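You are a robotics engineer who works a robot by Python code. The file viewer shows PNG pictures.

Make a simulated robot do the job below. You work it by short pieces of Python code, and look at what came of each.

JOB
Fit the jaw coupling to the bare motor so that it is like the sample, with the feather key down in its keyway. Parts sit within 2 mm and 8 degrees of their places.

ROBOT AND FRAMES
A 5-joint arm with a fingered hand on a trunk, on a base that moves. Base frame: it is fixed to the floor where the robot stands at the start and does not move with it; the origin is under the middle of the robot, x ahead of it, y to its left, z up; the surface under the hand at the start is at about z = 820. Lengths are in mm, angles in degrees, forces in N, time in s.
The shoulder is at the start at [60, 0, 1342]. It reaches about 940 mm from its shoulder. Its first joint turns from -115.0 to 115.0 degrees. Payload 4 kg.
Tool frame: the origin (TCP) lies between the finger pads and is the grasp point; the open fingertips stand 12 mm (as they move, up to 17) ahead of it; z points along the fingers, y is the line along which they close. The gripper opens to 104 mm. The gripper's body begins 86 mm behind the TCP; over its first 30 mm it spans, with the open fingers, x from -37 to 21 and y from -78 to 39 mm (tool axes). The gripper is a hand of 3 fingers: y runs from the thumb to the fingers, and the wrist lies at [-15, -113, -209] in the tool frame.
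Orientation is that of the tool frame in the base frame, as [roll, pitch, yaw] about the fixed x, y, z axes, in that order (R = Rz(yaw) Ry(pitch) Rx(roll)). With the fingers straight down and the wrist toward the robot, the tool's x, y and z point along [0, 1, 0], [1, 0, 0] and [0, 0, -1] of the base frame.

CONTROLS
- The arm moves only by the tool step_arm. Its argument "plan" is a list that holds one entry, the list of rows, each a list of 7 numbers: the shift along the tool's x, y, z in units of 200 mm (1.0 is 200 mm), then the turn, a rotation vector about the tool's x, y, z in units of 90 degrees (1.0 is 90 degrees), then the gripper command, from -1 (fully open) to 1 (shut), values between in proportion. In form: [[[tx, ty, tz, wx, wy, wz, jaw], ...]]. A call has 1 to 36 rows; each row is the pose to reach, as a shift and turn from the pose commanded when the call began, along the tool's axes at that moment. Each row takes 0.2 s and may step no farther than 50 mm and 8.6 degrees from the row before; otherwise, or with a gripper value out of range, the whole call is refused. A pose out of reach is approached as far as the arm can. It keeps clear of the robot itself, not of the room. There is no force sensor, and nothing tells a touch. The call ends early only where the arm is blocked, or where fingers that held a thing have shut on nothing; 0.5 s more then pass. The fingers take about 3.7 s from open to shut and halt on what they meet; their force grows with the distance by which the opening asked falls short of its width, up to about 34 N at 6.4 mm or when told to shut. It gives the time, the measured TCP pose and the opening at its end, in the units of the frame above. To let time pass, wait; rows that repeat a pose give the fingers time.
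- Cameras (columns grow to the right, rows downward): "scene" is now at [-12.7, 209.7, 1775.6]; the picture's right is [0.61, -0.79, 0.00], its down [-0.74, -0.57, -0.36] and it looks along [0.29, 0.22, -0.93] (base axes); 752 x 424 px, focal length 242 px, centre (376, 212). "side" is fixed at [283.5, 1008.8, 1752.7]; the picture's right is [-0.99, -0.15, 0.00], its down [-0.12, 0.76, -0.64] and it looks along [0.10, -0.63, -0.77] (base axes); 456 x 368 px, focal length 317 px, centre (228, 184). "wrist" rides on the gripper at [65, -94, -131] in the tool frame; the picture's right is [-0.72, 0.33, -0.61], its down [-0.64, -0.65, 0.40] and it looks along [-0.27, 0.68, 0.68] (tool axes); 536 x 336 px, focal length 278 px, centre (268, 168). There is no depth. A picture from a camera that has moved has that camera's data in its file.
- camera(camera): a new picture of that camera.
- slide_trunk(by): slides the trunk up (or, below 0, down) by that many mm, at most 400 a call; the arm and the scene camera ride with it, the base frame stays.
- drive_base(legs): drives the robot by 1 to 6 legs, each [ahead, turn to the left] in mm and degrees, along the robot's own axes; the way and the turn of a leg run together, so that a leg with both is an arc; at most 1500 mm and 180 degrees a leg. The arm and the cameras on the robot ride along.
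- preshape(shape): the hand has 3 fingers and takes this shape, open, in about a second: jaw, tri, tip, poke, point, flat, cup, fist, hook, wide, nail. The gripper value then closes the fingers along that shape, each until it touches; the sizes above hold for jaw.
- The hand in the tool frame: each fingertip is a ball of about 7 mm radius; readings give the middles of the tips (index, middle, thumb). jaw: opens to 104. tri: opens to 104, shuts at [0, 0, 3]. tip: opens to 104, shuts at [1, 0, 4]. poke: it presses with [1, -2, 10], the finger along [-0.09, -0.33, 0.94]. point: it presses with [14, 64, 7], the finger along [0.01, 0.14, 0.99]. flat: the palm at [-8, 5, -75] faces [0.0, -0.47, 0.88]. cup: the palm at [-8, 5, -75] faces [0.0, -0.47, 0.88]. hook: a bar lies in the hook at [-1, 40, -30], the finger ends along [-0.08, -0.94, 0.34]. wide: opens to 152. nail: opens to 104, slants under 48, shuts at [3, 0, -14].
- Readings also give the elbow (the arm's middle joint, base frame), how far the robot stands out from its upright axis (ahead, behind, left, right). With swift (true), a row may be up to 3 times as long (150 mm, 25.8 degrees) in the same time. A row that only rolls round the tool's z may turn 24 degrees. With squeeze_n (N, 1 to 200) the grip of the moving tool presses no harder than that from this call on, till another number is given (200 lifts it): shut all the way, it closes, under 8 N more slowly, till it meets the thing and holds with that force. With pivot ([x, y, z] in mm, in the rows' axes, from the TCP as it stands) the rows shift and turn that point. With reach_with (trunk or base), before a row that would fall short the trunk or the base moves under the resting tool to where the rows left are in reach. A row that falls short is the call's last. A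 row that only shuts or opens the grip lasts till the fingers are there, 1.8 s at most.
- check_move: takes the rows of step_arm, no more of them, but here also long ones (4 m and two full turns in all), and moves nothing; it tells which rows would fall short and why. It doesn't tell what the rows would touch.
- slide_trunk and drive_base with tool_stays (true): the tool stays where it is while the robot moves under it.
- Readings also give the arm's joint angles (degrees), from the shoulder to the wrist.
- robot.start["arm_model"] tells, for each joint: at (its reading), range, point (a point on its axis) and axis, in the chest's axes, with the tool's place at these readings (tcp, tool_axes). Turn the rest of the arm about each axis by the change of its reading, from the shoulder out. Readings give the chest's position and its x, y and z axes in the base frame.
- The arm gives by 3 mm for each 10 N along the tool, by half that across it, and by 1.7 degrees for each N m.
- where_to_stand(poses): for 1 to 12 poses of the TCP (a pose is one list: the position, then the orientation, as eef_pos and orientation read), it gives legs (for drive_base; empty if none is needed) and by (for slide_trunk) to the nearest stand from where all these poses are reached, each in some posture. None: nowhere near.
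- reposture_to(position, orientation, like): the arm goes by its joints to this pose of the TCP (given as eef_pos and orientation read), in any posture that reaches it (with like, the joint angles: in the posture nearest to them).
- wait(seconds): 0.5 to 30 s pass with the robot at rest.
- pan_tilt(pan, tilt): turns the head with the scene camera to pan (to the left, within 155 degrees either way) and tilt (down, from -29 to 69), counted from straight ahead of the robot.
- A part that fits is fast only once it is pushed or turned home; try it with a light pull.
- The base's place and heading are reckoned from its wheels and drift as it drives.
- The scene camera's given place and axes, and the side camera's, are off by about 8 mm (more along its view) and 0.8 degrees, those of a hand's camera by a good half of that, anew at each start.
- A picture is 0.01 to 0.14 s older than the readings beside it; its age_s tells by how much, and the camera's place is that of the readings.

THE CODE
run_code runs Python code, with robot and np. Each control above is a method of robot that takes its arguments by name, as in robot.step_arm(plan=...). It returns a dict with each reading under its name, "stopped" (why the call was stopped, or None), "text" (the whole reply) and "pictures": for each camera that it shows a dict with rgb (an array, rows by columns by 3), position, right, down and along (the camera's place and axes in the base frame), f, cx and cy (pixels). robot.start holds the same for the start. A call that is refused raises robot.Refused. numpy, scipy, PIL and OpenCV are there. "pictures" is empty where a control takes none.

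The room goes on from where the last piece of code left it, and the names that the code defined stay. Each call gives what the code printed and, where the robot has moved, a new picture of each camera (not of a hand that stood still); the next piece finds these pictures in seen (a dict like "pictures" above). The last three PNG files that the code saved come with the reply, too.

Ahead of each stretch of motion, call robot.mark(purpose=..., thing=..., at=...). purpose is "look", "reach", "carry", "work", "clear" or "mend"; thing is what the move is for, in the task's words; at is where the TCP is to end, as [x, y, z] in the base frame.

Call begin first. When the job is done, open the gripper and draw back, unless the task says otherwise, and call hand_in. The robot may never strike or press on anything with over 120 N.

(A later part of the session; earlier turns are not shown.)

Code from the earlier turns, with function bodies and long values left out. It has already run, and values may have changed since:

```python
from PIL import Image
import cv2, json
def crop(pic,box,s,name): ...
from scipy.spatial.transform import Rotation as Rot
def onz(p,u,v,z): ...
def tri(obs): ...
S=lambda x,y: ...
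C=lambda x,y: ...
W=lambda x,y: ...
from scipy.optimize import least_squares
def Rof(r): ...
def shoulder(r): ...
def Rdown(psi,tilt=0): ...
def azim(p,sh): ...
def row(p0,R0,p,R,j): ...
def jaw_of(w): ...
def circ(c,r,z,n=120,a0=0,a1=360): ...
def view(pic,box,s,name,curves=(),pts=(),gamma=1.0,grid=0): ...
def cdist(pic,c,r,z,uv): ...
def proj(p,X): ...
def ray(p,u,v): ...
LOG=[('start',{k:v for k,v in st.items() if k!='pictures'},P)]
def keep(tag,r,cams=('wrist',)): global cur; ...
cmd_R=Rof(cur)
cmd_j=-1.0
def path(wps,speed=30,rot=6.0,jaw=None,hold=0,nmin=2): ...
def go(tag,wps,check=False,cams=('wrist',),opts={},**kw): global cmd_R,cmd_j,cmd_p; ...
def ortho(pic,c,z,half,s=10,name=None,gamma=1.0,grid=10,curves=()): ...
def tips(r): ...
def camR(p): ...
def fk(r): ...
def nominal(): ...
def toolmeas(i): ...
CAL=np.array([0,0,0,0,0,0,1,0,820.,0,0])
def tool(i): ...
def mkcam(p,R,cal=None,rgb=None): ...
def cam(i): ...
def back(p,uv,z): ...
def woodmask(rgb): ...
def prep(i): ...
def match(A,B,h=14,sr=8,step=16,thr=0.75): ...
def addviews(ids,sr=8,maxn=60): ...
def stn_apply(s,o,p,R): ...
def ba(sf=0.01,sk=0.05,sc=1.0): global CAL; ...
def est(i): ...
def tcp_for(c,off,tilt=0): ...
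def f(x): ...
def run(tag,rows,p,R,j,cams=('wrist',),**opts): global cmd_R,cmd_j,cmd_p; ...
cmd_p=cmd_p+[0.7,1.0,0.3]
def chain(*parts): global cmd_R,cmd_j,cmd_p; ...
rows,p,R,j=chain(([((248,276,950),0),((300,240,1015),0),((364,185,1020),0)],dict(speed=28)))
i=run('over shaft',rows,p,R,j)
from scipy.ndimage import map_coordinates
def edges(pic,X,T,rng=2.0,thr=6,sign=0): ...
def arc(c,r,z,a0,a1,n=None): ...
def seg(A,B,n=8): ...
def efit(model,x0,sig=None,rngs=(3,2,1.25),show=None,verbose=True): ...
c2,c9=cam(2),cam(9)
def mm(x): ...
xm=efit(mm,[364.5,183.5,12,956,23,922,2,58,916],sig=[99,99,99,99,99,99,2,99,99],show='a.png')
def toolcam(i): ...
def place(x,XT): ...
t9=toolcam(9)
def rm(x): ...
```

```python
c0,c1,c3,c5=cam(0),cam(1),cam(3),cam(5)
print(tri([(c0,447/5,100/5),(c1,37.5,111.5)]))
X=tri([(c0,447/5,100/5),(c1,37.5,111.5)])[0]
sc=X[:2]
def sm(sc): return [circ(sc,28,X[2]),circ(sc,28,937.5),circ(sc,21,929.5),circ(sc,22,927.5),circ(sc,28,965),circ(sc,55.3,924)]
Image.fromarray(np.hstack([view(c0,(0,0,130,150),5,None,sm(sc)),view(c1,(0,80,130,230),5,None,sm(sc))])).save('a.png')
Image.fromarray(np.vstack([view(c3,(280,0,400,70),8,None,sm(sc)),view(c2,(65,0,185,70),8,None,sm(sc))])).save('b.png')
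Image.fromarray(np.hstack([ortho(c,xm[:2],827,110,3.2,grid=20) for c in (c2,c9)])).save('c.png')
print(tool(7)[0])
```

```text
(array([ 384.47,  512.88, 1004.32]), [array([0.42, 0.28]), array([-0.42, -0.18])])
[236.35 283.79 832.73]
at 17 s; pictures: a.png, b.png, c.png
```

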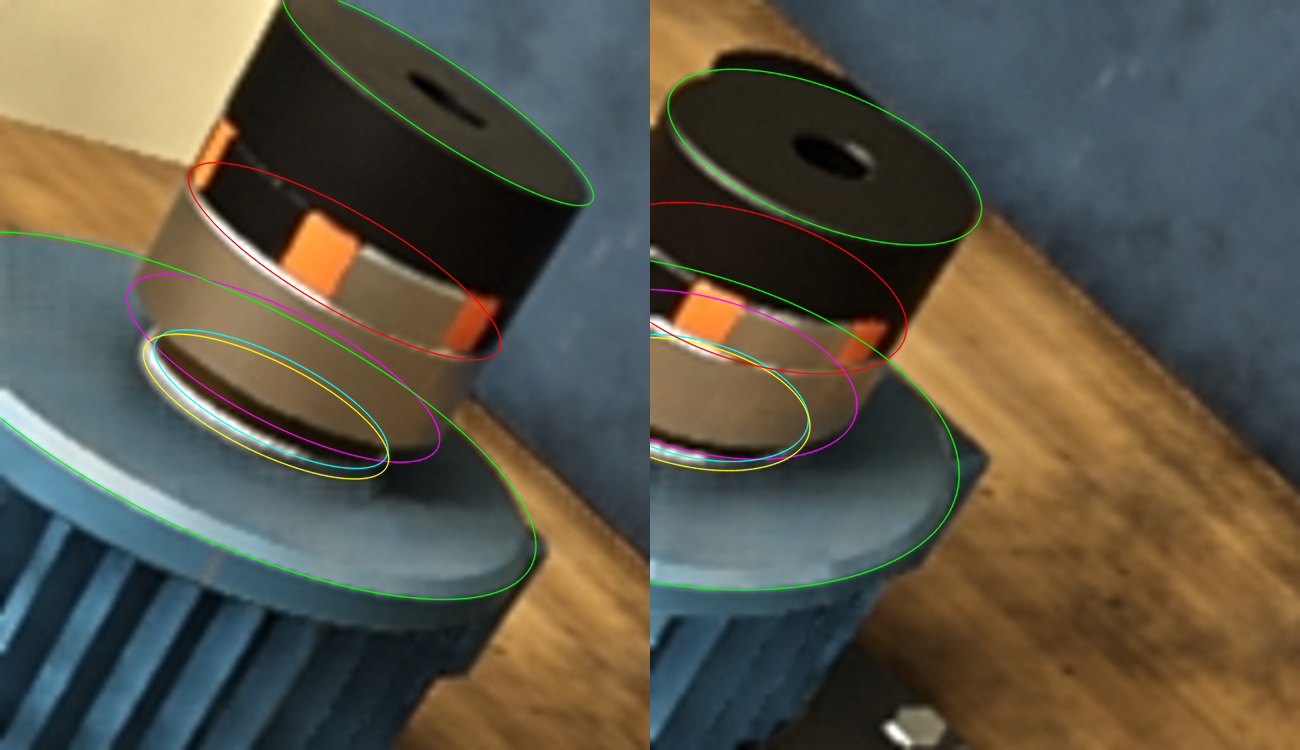

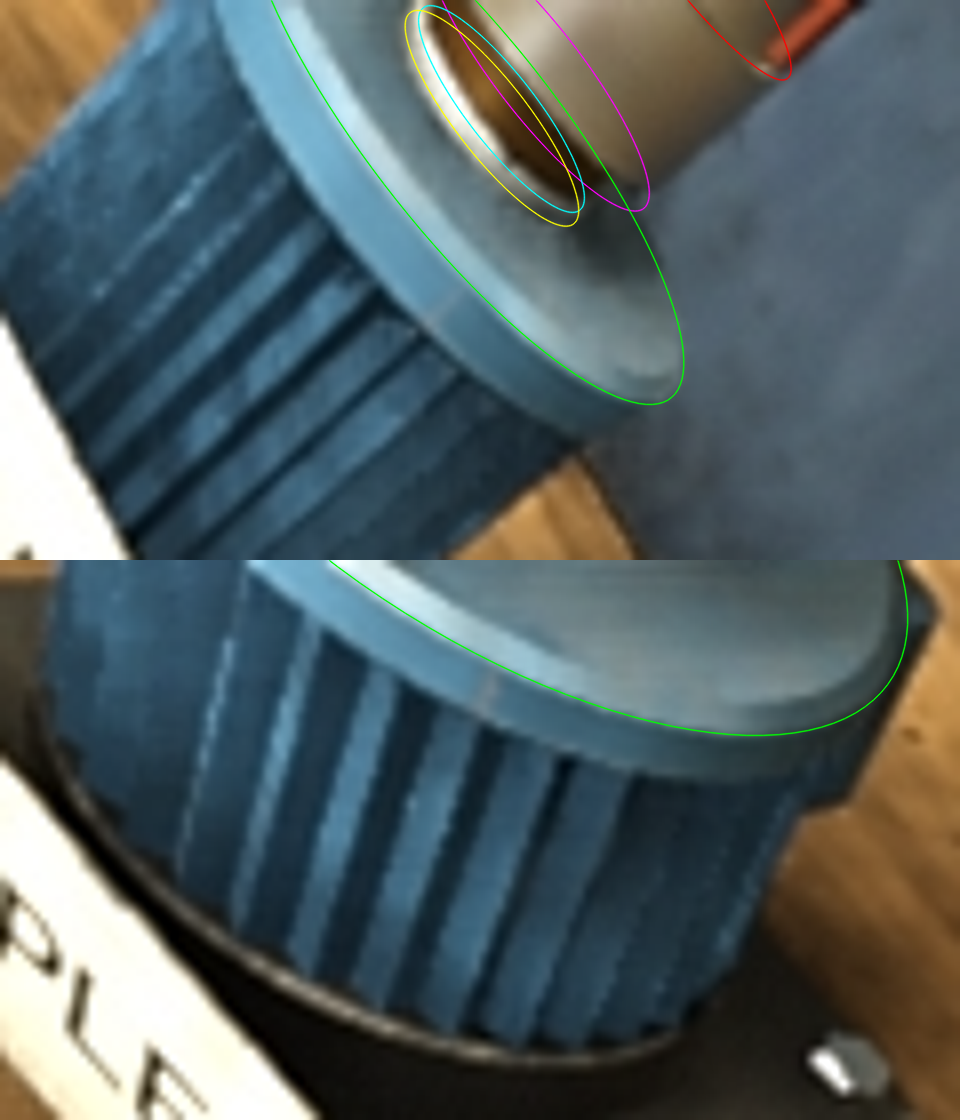

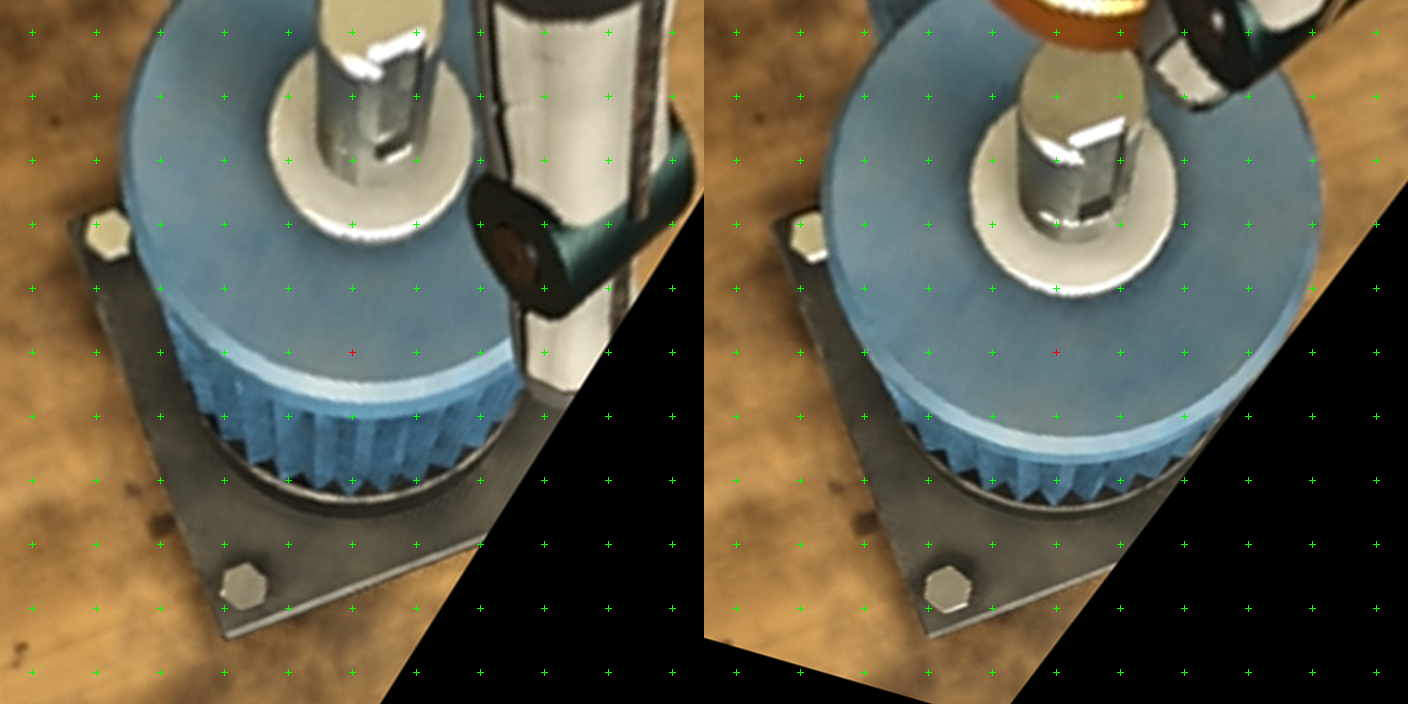

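```python
def rm(x):
    o=(0,0)
    return [(t9,*place(x,a)) for a in [arc(o,x[7],0,40,175),arc(o,x[7],x[6],-50,25),arc(o,x[5],x[6],100,175),arc(o,x[5]+0.3,0,-130,30)]]
xr=efit(rm,[-1.5,-1.5,3.4,0,0,11.9,8,21],sig=[9,9,.1,1,1,1,.3,1])
SHAFT=np.array([361.0,184.0])
g=tcp_for([*SHAFT,979],xr[:3]);print(g)
rows,p,R,j=chain(([(g,0)],dict(speed=12)))
i=run('above shaft',rows,p,R,j)
addviews([i]);ba(sf=1e-4,sk=1e-5,sc=0.4);CAL[7]=0
view(cam(i),(130,160,310,320),6,'a.png',[circ(xm[:2],xm[2],xm[3]),circ(xm[:2],xm[4],xm[5])]);
```

```text
fit [-1.38 -1.71  3.4   0.89 -1.66 11.78  7.78 21.23] sd [0.08 0.11 0.1  0.4  0.3  0.09 0.2  0.08] med px 0.12376798105080195
[361.82 186.03 982.4 ]
10 above shaft t 18.7 pos [362.9, 185.8, 981.3] ori [-179.9, -0.1, 118.9] w 33.5 stopped None
   q [-29.1, 71.2, 0.0, 129.9, 0.0, -58.0, 0.3] chest [1.0, -1.2, 1460.2] base [1.6, -3.3, -0.1] tips [[5.4, 22.5, 3.6], [-10.6, 23.0, 4.6], [0.1, -26.6, 2.9]]
   rows 4 est [362.18 185.5  981.69] err [ 0.36 -0.54 -0.71] [ 0.1   0.12 -0.33]
{(0, 10): 60, (1, 10): 60, (2, 10): 60, (9, 10): 60}
cal [-3.113, 1.812, 0.929, 0.206, 0.153, 0.436, 1.0, 0.0, 820.973, 0.093, -0.397] 
sd [0.723, 0.911, 0.857, 0.106, 0.095, 0.086, 0.0, 0.0, 1.111, 0.355, 0.343] 
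med err 0.07627741093814443 tips [[0.7, -0.5], [-0.4, 0.2], [1.0, -0.0], [0.0, -1.2]] {0: array([0., 0., 0.])}
last pose corr [[-0.45 -0.5   0.34  0.03  0.1  -0.02]
 [-0.4  -0.19  0.38 -0.04  0.04 -0.  ]
 [ 0.23 -0.36  1.    0.08 -0.05  0.  ]
 [-0.09 -0.56 -0.32  0.02 -0.01  0.03]]
at 19 s; pictures: scene, wrist, side, a.png
```

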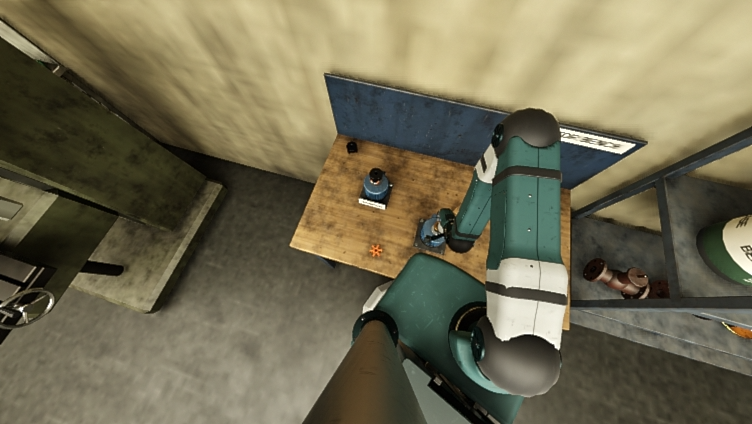

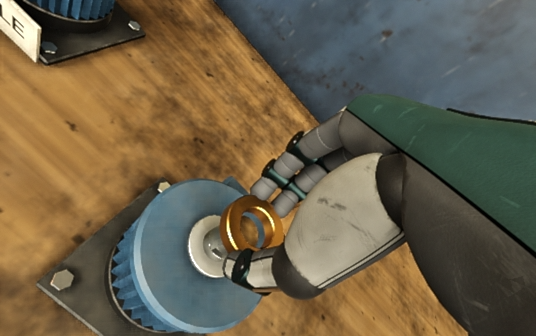

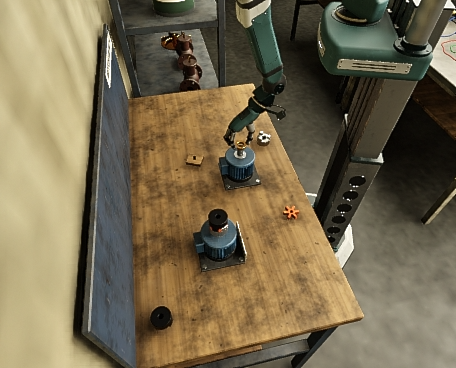

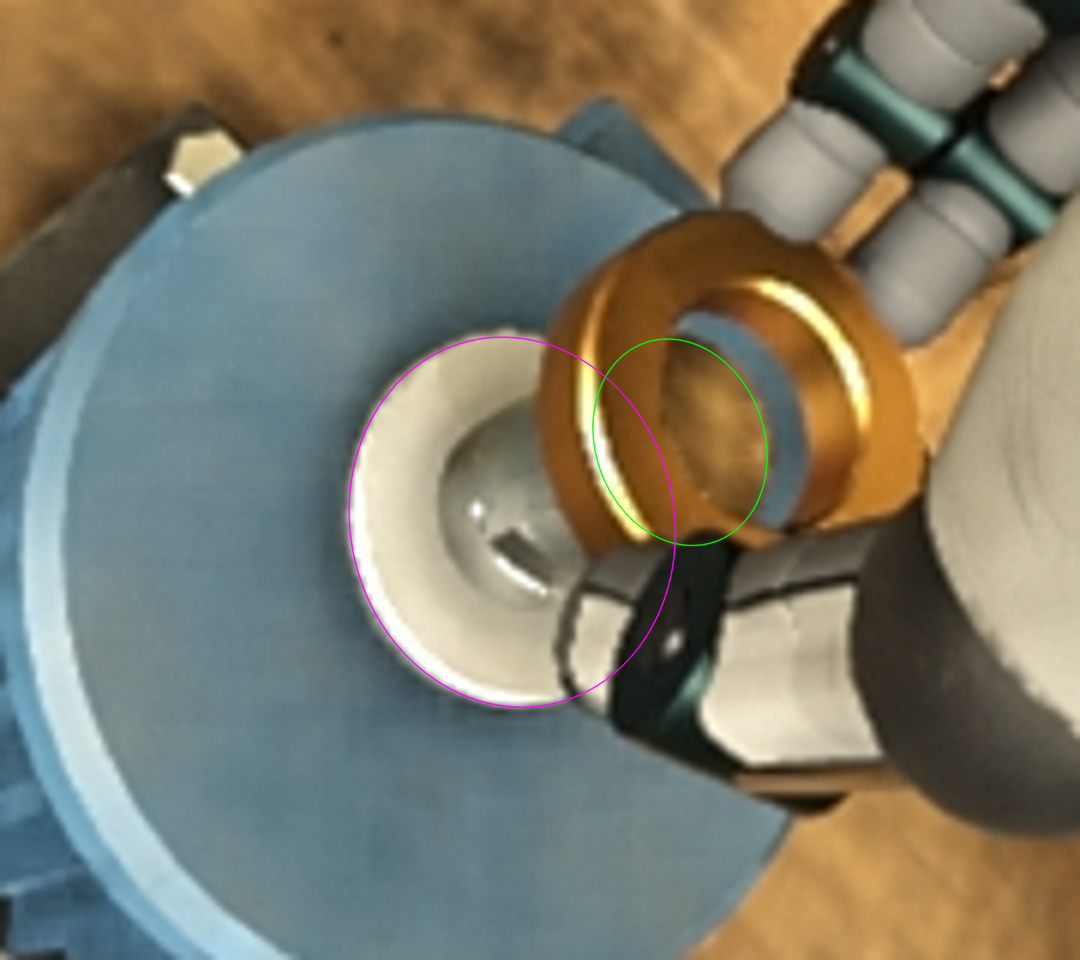

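```python
c2,c9,c10=cam(2),cam(9),cam(10)
def mm2(x):
    c=x[:2]
    return mm(x)[:9]+[(c10,*arc(c,x[2],x[3],-50,55)),(c10,*arc(c,x[4],x[5],55,90)),(c10,*arc(c,x[4],x[5]-x[6],105,245))]
xm=efit(mm2,xm,sig=[99,99,99,99,99,99,2,1,1],rngs=(2,1.25))
t9=toolcam(10)
xr=efit(rm,[-1.5,-1.5,tool(7)[0][2]-CAL[8]-8,0,0,11.9,8,21],sig=[9,9,.1,1,1,1,.3,1])
p,R=tool(10);rb=p+R@(xr[:3]+[0,0,8]);print('ring bottom centre',rb,'shaft',xm[:2],xm[3],'tcp',p,cmd_p)
```

```text
fit [361.03 184.22  10.97 965.1   21.94 929.61   0.67  55.35 919.17] sd [0.27 0.04 0.05 0.37 0.08 0.54 0.33 1.   1.  ] med px 0.13042577828742088
fit [-1.83 -1.56  3.78  0.8  -0.34 11.91  7.78 21.39] sd [0.1  0.13 0.1  0.48 0.37 0.13 0.24 0.1 ] med px 0.2258730527071669
ring bottom centre [361.68 183.43 969.82] shaft [361.03 184.22] 965.0960917608725 tcp [362.18 185.76 981.6 ] [361.82 186.03 982.4 ]
at 19 s; pictures: none, as the robot has not moved
```

```python
g=cmd_p+[-0.6,0.7,0]
rows,p,R,j=chain(([(g+[0,0,-2],0),(g+[0,0,-9.5],0)],dict(speed=2.5)))
i=run('enter shaft',rows,p,R,j)
def upd(*ids):
    addviews(list(ids),maxn=40);ba(sf=1e-4,sk=1e-5,sc=0.4);CAL[7]=0
upd(i);print(tool(i)[0])
view(cam(i),(130,160,310,320),6,'a.png',[circ(xm[:2],xm[2],xm[3]),circ(xm[:2],xm[4],xm[5])]);
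```

```text
11 enter shaft t 19.9 pos [361.1, 186.2, 970.8] ori [-179.9, 0.0, 119.2] w 33.5 stopped None
   q [-29.3, 72.8, 0.0, 128.5, 0.0, -58.3, 0.0] chest [1.0, -1.1, 1460.2] base [1.6, -3.3, -0.1] tips [[5.4, 22.5, 3.6], [-10.6, 23.0, 4.6], [0.1, -26.6, 2.9]]
   rows 5 est [361.54 185.82 971.66] err [ 0.32 -0.91 -1.24] [-0.01  0.09 -0.14]
{(0, 11): 40, (1, 11): 40, (2, 11): 40, (9, 11): 40, (10, 11): 40}
cal [-2.943, 1.631, 0.752, 0.197, 0.171, 0.437, 1.0, 0.0, 821.278, 0.083, -0.404] 
sd [0.7, 0.885, 0.829, 0.103, 0.091, 0.086, 0.0, 0.0, 1.075, 0.352, 0.337] 
med err 0.07182854098978578 tips [[0.6, -0.5], [-0.4, 0.2], [1.0, 0.0], [0.0, -1.2]] {0: array([0., 0., 0.])}
last pose corr [[-0.43 -0.2   0.37 -0.04  0.04 -0.01]
 [ 0.09 -0.47  0.88  0.09 -0.03 -0.01]
 [-0.24 -0.67 -0.43  0.03 -0.    0.02]
 [ 0.51  0.28  0.54 -0.03 -0.05  0.09]]
[361.66 186.36 971.84]
at 20 s; pictures: scene, wrist, side, a.png
```

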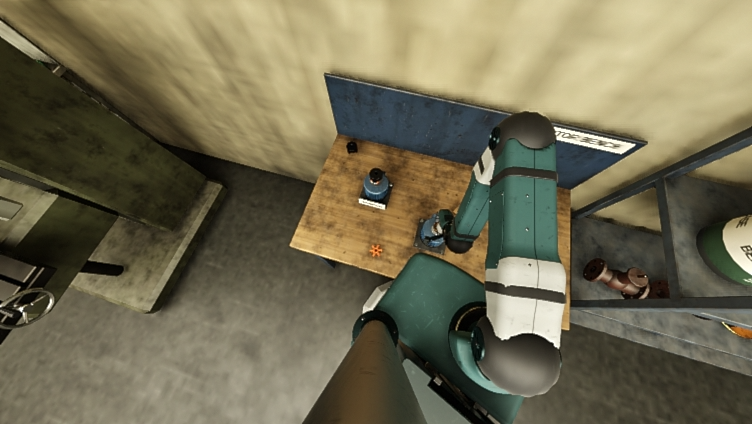

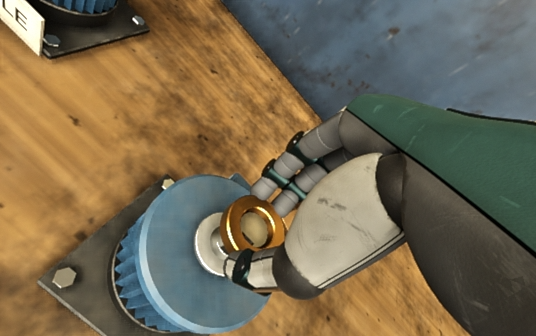

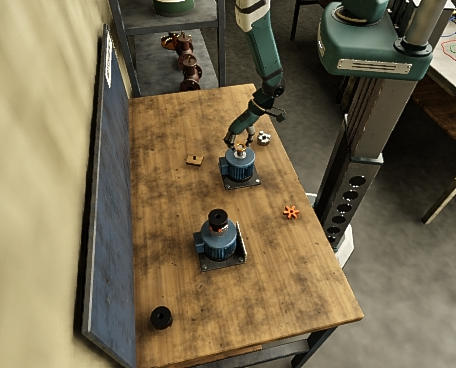

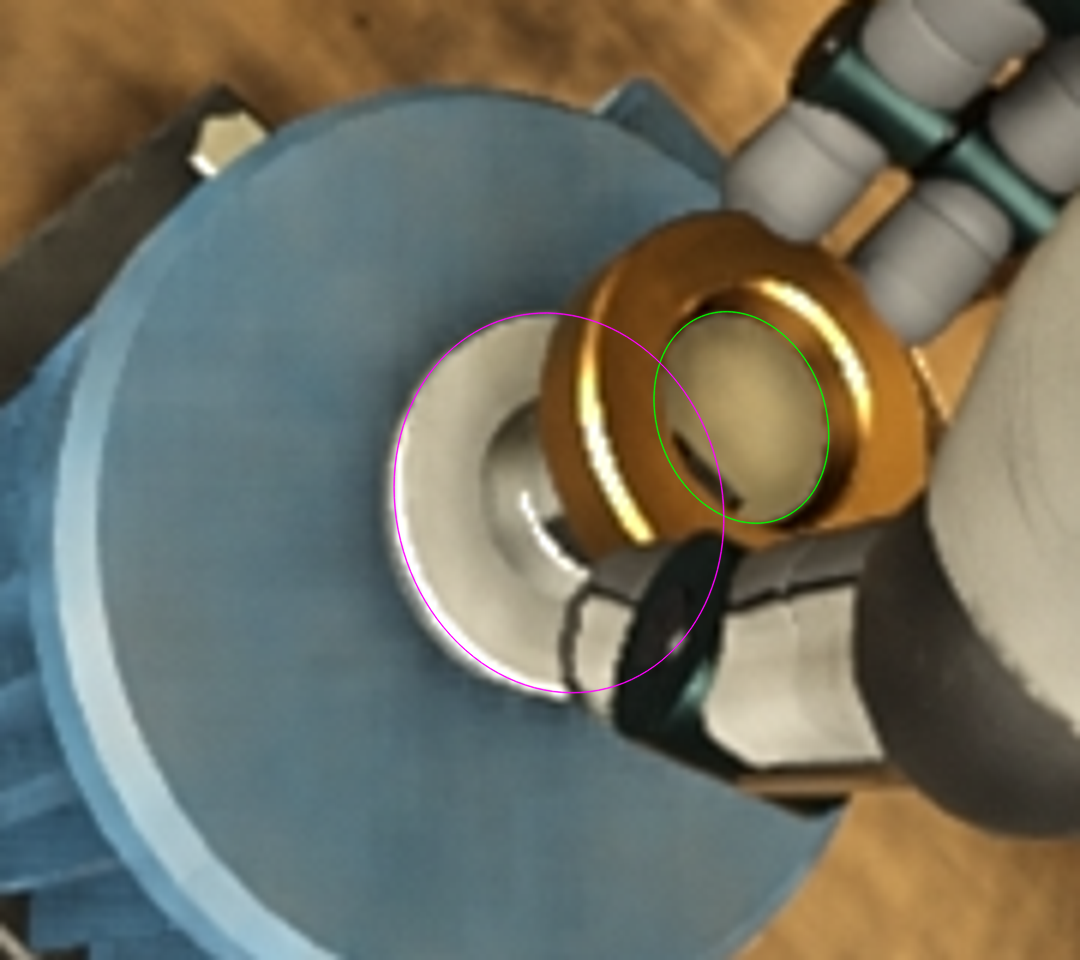

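```python
g=cmd_p.copy();g[2]=941.8
rows,p,R,j=chain(([(g,0)],dict(speed=7)))
rows.append(rows[-1][:6]+[jaw_of(62)])
i=run('ring seated',rows,p,R,jaw_of(62))
upd(i);print(tool(i)[0])
view(cam(i),(150,140,330,300),6,'a.png',[circ(xm[:2],xm[2],xm[3]),circ(xm[:2],21.2,xm[5]+8),circ(xm[:2],21.2,xm[5])]);
view(LOG[3][2].get('side') or seen['side'],(250,125,280,152),30,'b.png');
```

```text
12 ring seated t 22.2 pos [361.8, 187.4, 940.5] ori [-179.9, -0.2, 119.3] w 62.3 stopped None
   q [-29.4, 78.4, 0.0, 123.7, 0.0, -58.9, 0.1] chest [0.9, -1.0, 1460.2] base [1.6, -3.3, -0.1] tips [[6.0, 38.0, 4.2], [-11.0, 37.7, 4.2], [0.7, -39.8, 3.2]]
   rows 7 est [361.21 186.76 940.54] err [-0.    0.03 -1.26] [ 0.09  0.14 -0.05]
{(0, 12): 40, (1, 12): 40, (2, 12): 40, (9, 12): 40, (10, 12): 40, (11, 12): 40}
cal [-2.956, 1.716, 0.851, 0.19, 0.188, 0.434, 1.0, 0.0, 821.205, 0.086, -0.382] 
sd [0.676, 0.869, 0.81, 0.1, 0.087, 0.085, 0.0, 0.0, 1.054, 0.349, 0.331] 
med err 0.06919877897117335 tips [[0.6, -0.5], [-0.4, 0.2], [1.0, 0.0], [-0.0, -1.2]] {0: array([0., 0., 0.])}
last pose corr [[ 0.08 -0.44  0.88  0.1  -0.02 -0.02]
 [-0.26 -0.63 -0.47  0.05  0.    0.01]
 [ 0.48  0.33  0.52 -0.02 -0.04  0.09]
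 [ 0.18 -0.32  0.1  -0.08 -0.04  0.04]]
[361.42 187.01 940.75]
at 22 s; pictures: scene, wrist, side, a.png, b.png
```

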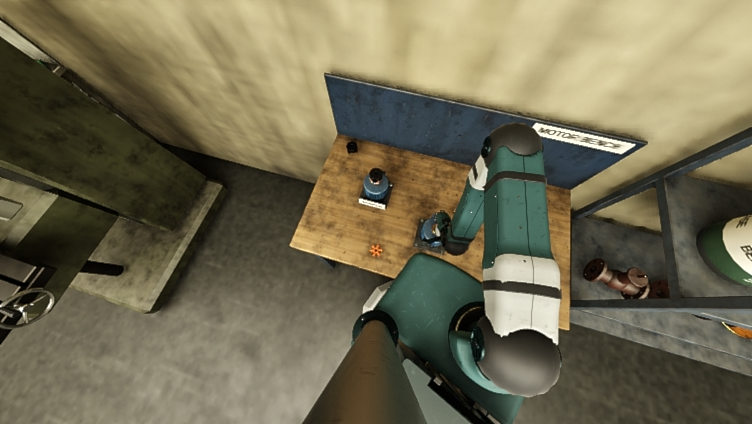

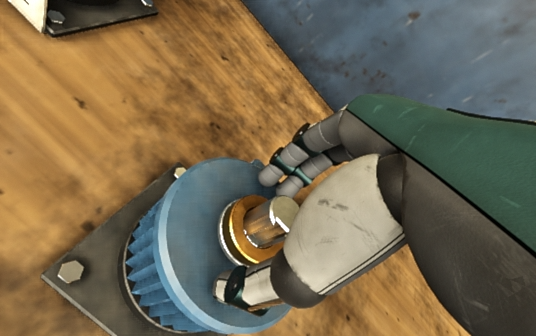

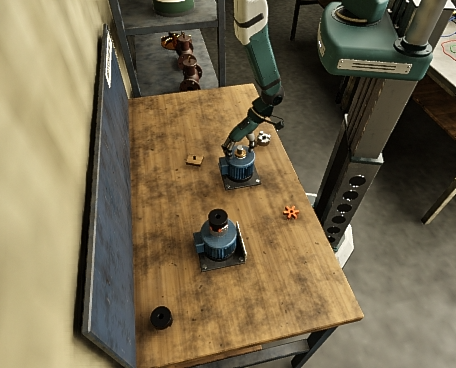

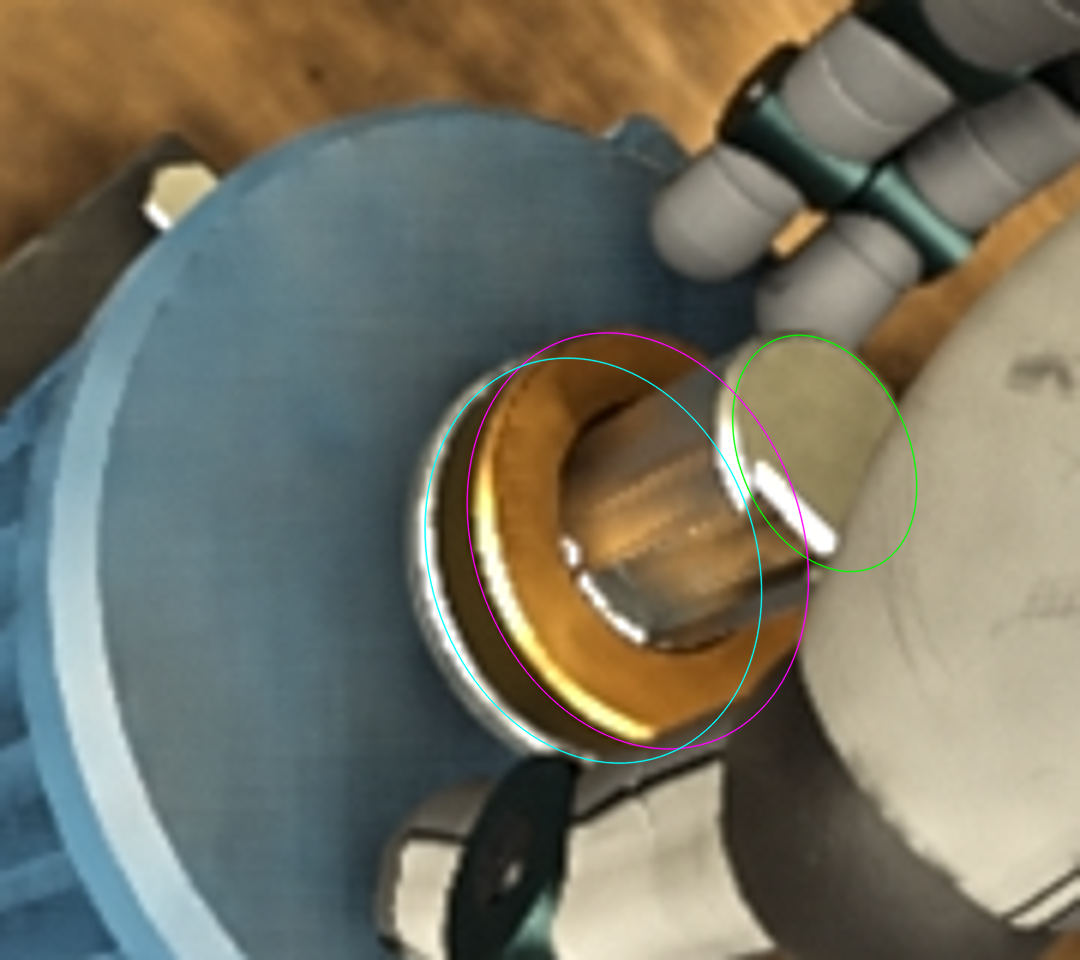

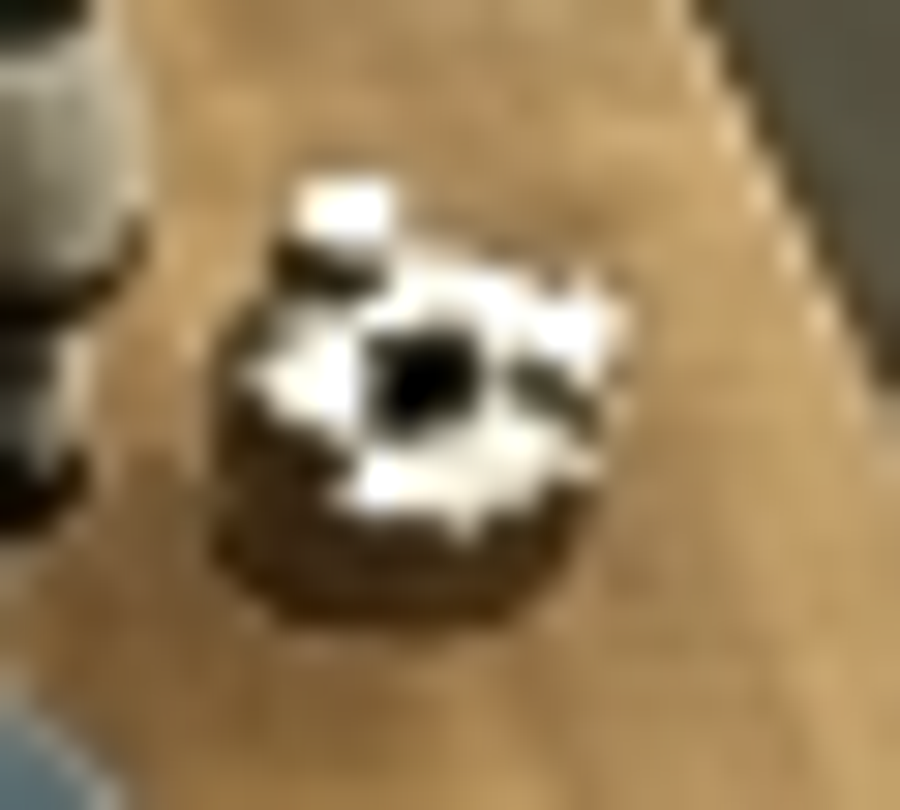

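```python
cmd_p=cmd_p+[0,0,-0.7]
robot.mark(purpose='reach',thing='steel hub',at=[284,-15,840])
rows,p,R,j=chain(([((361,186,985),0),((352,140,1003),0),((330,70,985),0)],dict(speed=26,jaw=jaw_of(84))))
print(robot.check_move(plan=[rows])['text'])
i=run('to hub',rows,p,R,j)
upd(i)
view(cam(i),(0,0,536,336),3,'a.png');
```

```text
every row is in reach
fingertips at the last pose, as now bent (base frame): [[366.0, 83.0, 980.0], [369.0, 67.0, 980.0], [291.0, 62.0, 981.0]]
13 to hub t 24.4 pos [328.5, 68.3, 983.6] ori [-180.0, 0.1, 101.3] w 84.6 stopped None
   q [-11.1, 76.3, 0.0, 138.9, 0.0, -72.2, -0.1] chest [0.9, -0.5, 1460.4] base [1.6, -3.3, -0.1] tips [[6.4, 49.0, 3.8], [-11.5, 49.5, 4.1], [-0.2, -50.1, 4.1]]
   rows 9 est [328.59  67.65 983.9 ] err [-1.41 -2.35 -1.1 ] [-0.11 -0.03 -0.1 ]
{(0, 13): 40, (1, 13): 40, (2, 13): 34, (9, 13): 40, (10, 13): 40, (11, 13): 40, (12, 13): 40}
cal [-2.574, 1.737, 0.684, 0.159, 0.223, 0.476, 1.0, 0.0, 821.335, 0.115, -0.348] 
sd [0.622, 0.798, 0.779, 0.094, 0.079, 0.08, 0.0, 0.0, 1.036, 0.337, 0.305] 
med err 0.06608743029988758 tips [[0.7, -0.2], [-0.4, 0.5], [1.1, 0.3], [0.1, -0.9]] {0: array([0., 0., 0.])}
last pose corr [[-0.46 -0.77 -0.53  0.05  0.01  0.01]
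 [ 0.29  0.18  0.46 -0.01 -0.04  0.08]
 [-0.01 -0.45  0.03 -0.07 -0.04  0.04]
 [ 1.13  0.34  0.61  0.05 -0.02  0.01]]
at 24 s; pictures: scene, wrist, side, a.png
```

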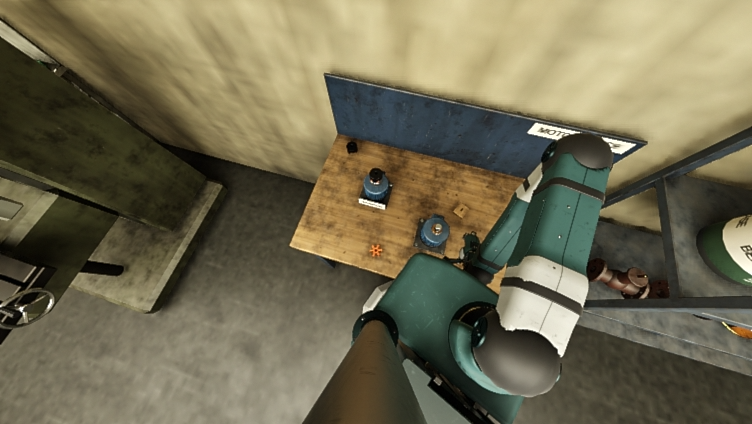

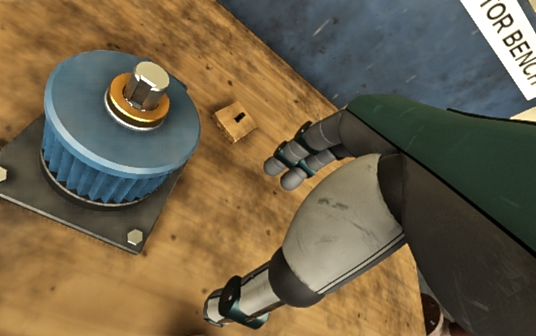

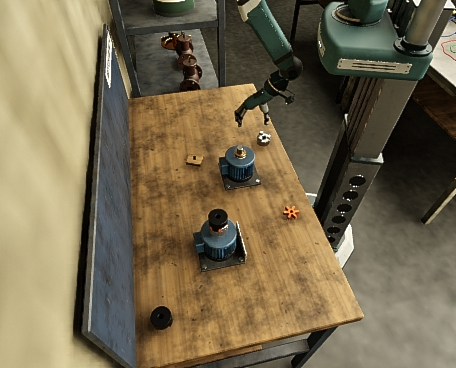

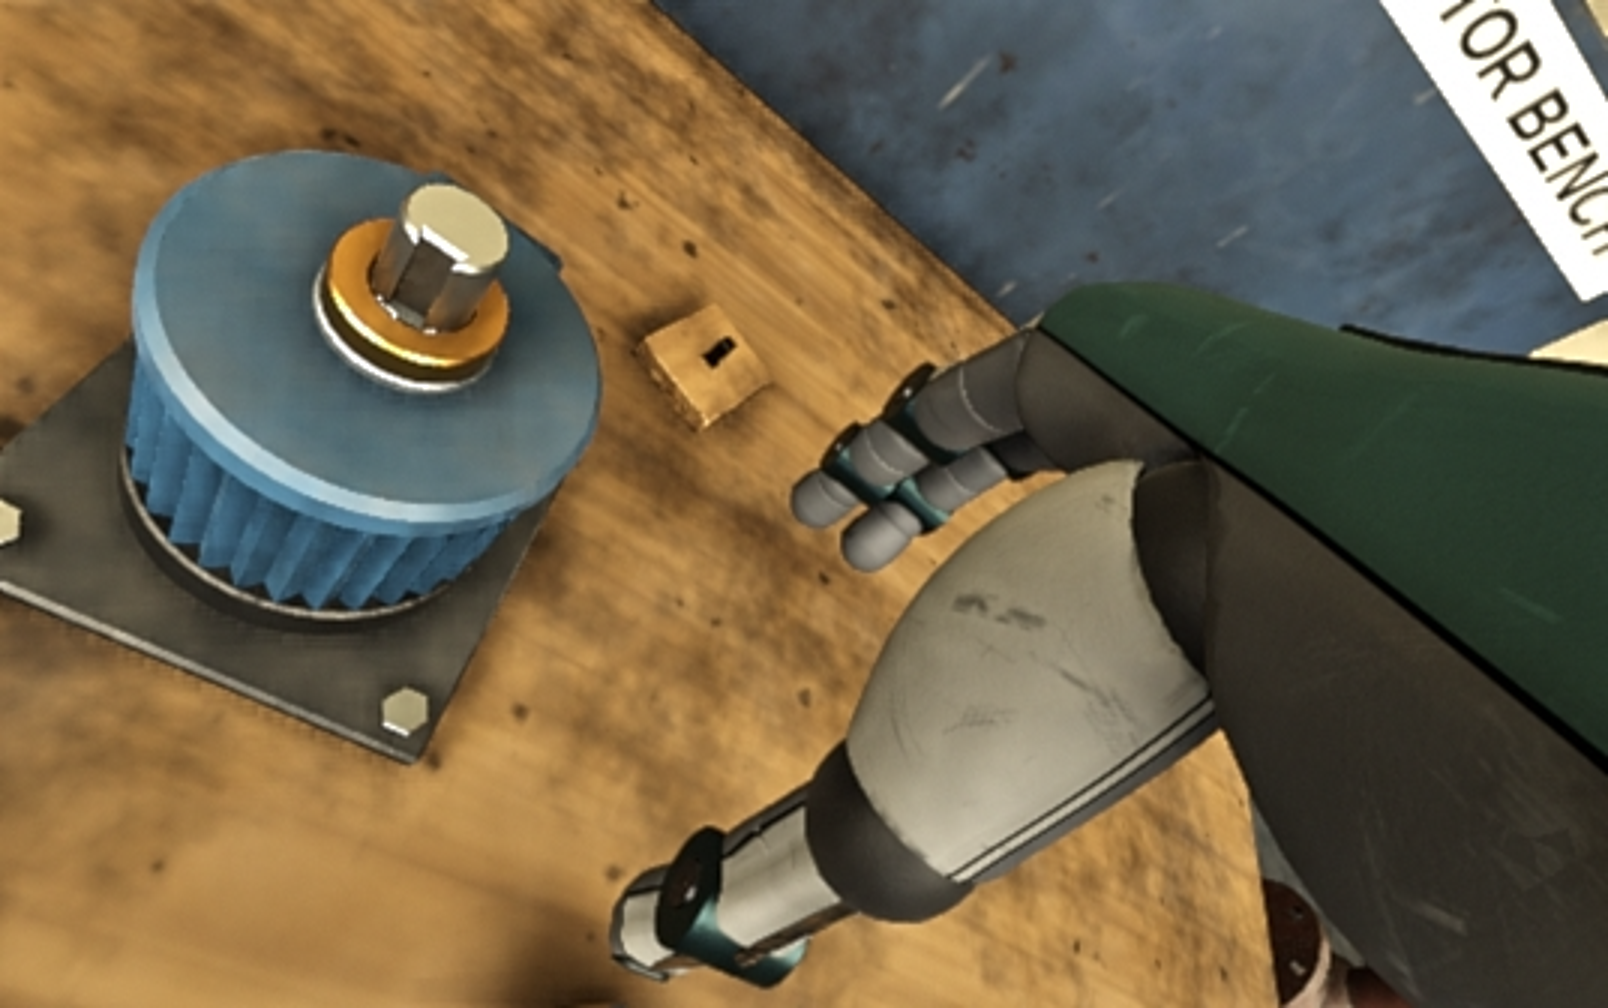

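```python
rows,p,R,j=chain(([((276,-20,920),0)],dict(speed=26)))
print(robot.check_move(plan=[rows])['text'])
i=run('over hub',rows,p,R,j)
upd(i)
view(cam(i),(100,160,300,320),6,'a.png');
c13=cam(13)
print(tri([(cam(2),254,242.3),(c13,455/3,229/3)]))
Image.fromarray(np.hstack([ortho(cam(k),xm[:2],965,16,14,grid=5) for k in (2,12,13)])).save('b.png')
kb=back(c13,(711/3,358/3),833);print(kb)
Image.fromarray(np.hstack([ortho(c13,kb,833,35,10),view(c13,(210,95,260,145),14,None)])).save('c.png')
```

```text
every row is in reach
fingertips at the last pose, as now bent (base frame): [[325.0, -22.0, 915.0], [322.0, -39.0, 915.0], [226.0, -12.0, 917.0]]
14 over hub t 26.1 pos [275.8, -20.9, 919.2] ori [-179.8, -0.1, 80.5] w 84.7 stopped None
   q [9.3, 94.2, 0.0, 132.5, 0.0, -83.6, 0.2] chest [0.8, -0.3, 1460.4] base [1.6, -3.3, -0.1] tips [[6.4, 49.0, 3.8], [-11.5, 49.5, 4.1], [-0.2, -50.1, 4.1]]
   rows 6 est [275.15 -20.61 919.25] err [-0.85 -0.61 -0.75] [ 0.14  0.13 -0.08]
{(2, 14): 18, (9, 14): 12, (10, 14): 14, (11, 14): 15, (12, 14): 18, (13, 14): 40}
cal [-2.652, 1.409, 0.568, 0.175, 0.23, 0.468, 1.0, 0.0, 821.492, 0.258, -0.169] 
sd [0.535, 0.679, 0.736, 0.083, 0.073, 0.071, 0.0, 0.0, 1.0, 0.321, 0.276] 
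med err 0.0654293240267693 tips [[0.7, -0.2], [-0.3, 0.4], [1.1, 0.3], [0.1, -0.9]] {0: array([0., 0., 0.])}
last pose corr [[ 0.28  0.14  0.43 -0.01 -0.04  0.09]
 [-0.02 -0.46  0.01 -0.08 -0.04  0.04]
 [ 1.25  0.16  0.79  0.03  0.02  0.04]
 [-0.03  0.25  0.1  -0.01 -0.09 -0.02]]
(array([359.24, 184.3 , 964.59]), [array([-0.,  0.]), array([ 0., -0.])])
[547.09 142.01 833.  ]
at 26 s; pictures: scene, wrist, side, a.png, b.png, c.png
```

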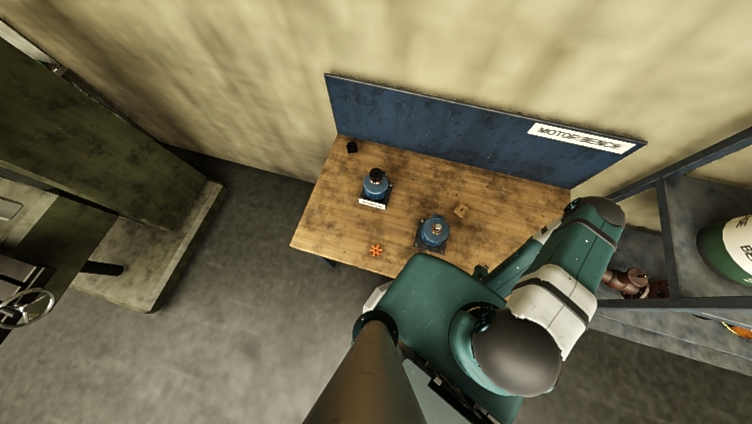

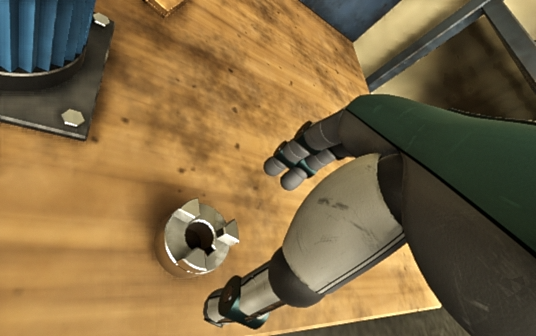

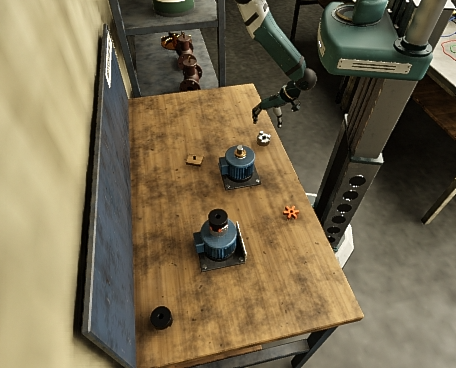

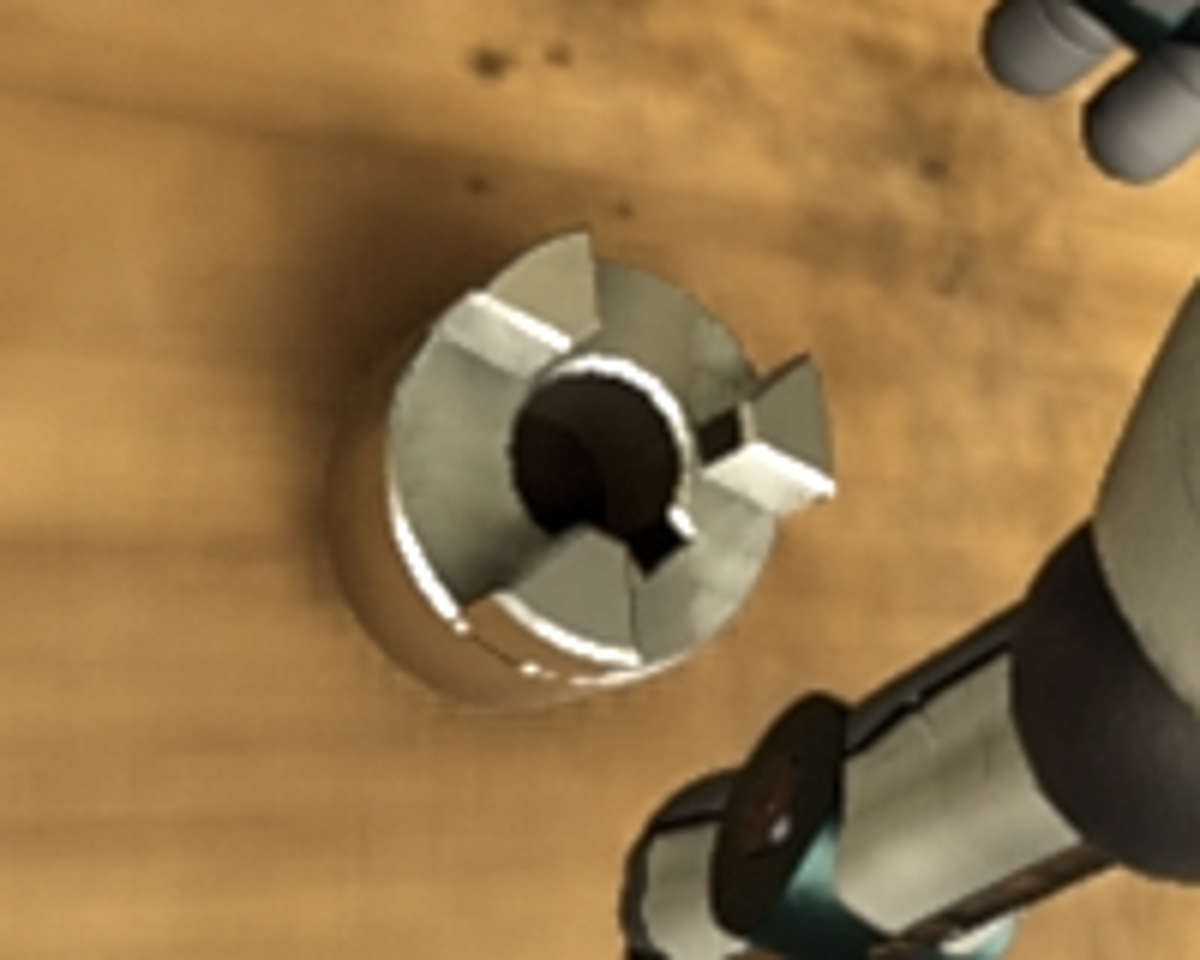

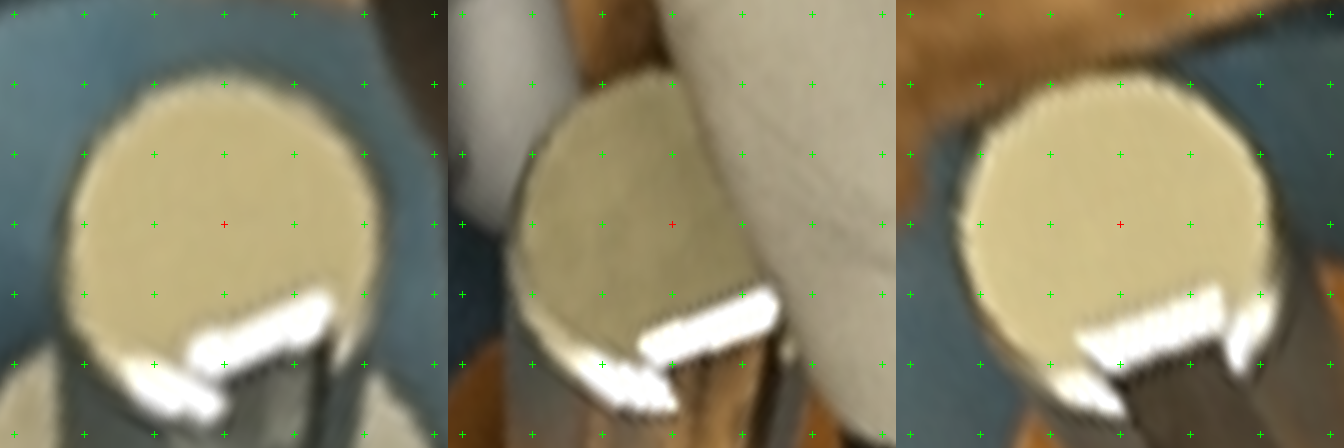

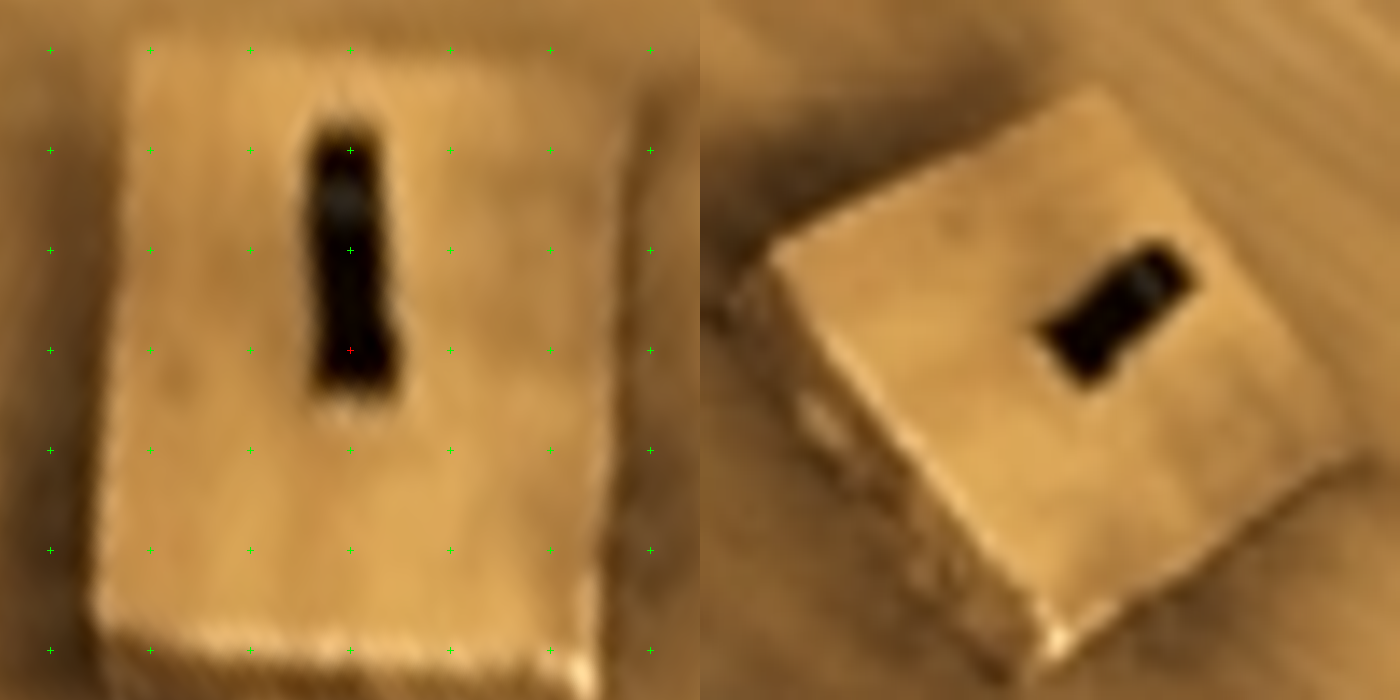

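```python
c14=cam(14)
hc=back(c14,(100+597/6,160+458/6),848.5);print(hc)
Image.fromarray(np.hstack([ortho(c14,hc,848.5,35,10,curves=[circ(hc,28,0),circ(hc,11.8,0)]),ortho(c14,hc,862.5,35,10,curves=[circ(hc,28,0)])])).save('a.png')
Image.fromarray(np.hstack([ortho(c14,kb,833,45,7),ortho(c13,kb,833,45,7)])).save('b.png')
```

```text
[280.84 -12.12 848.5 ]
at 26 s; pictures: a.png, b.png
```

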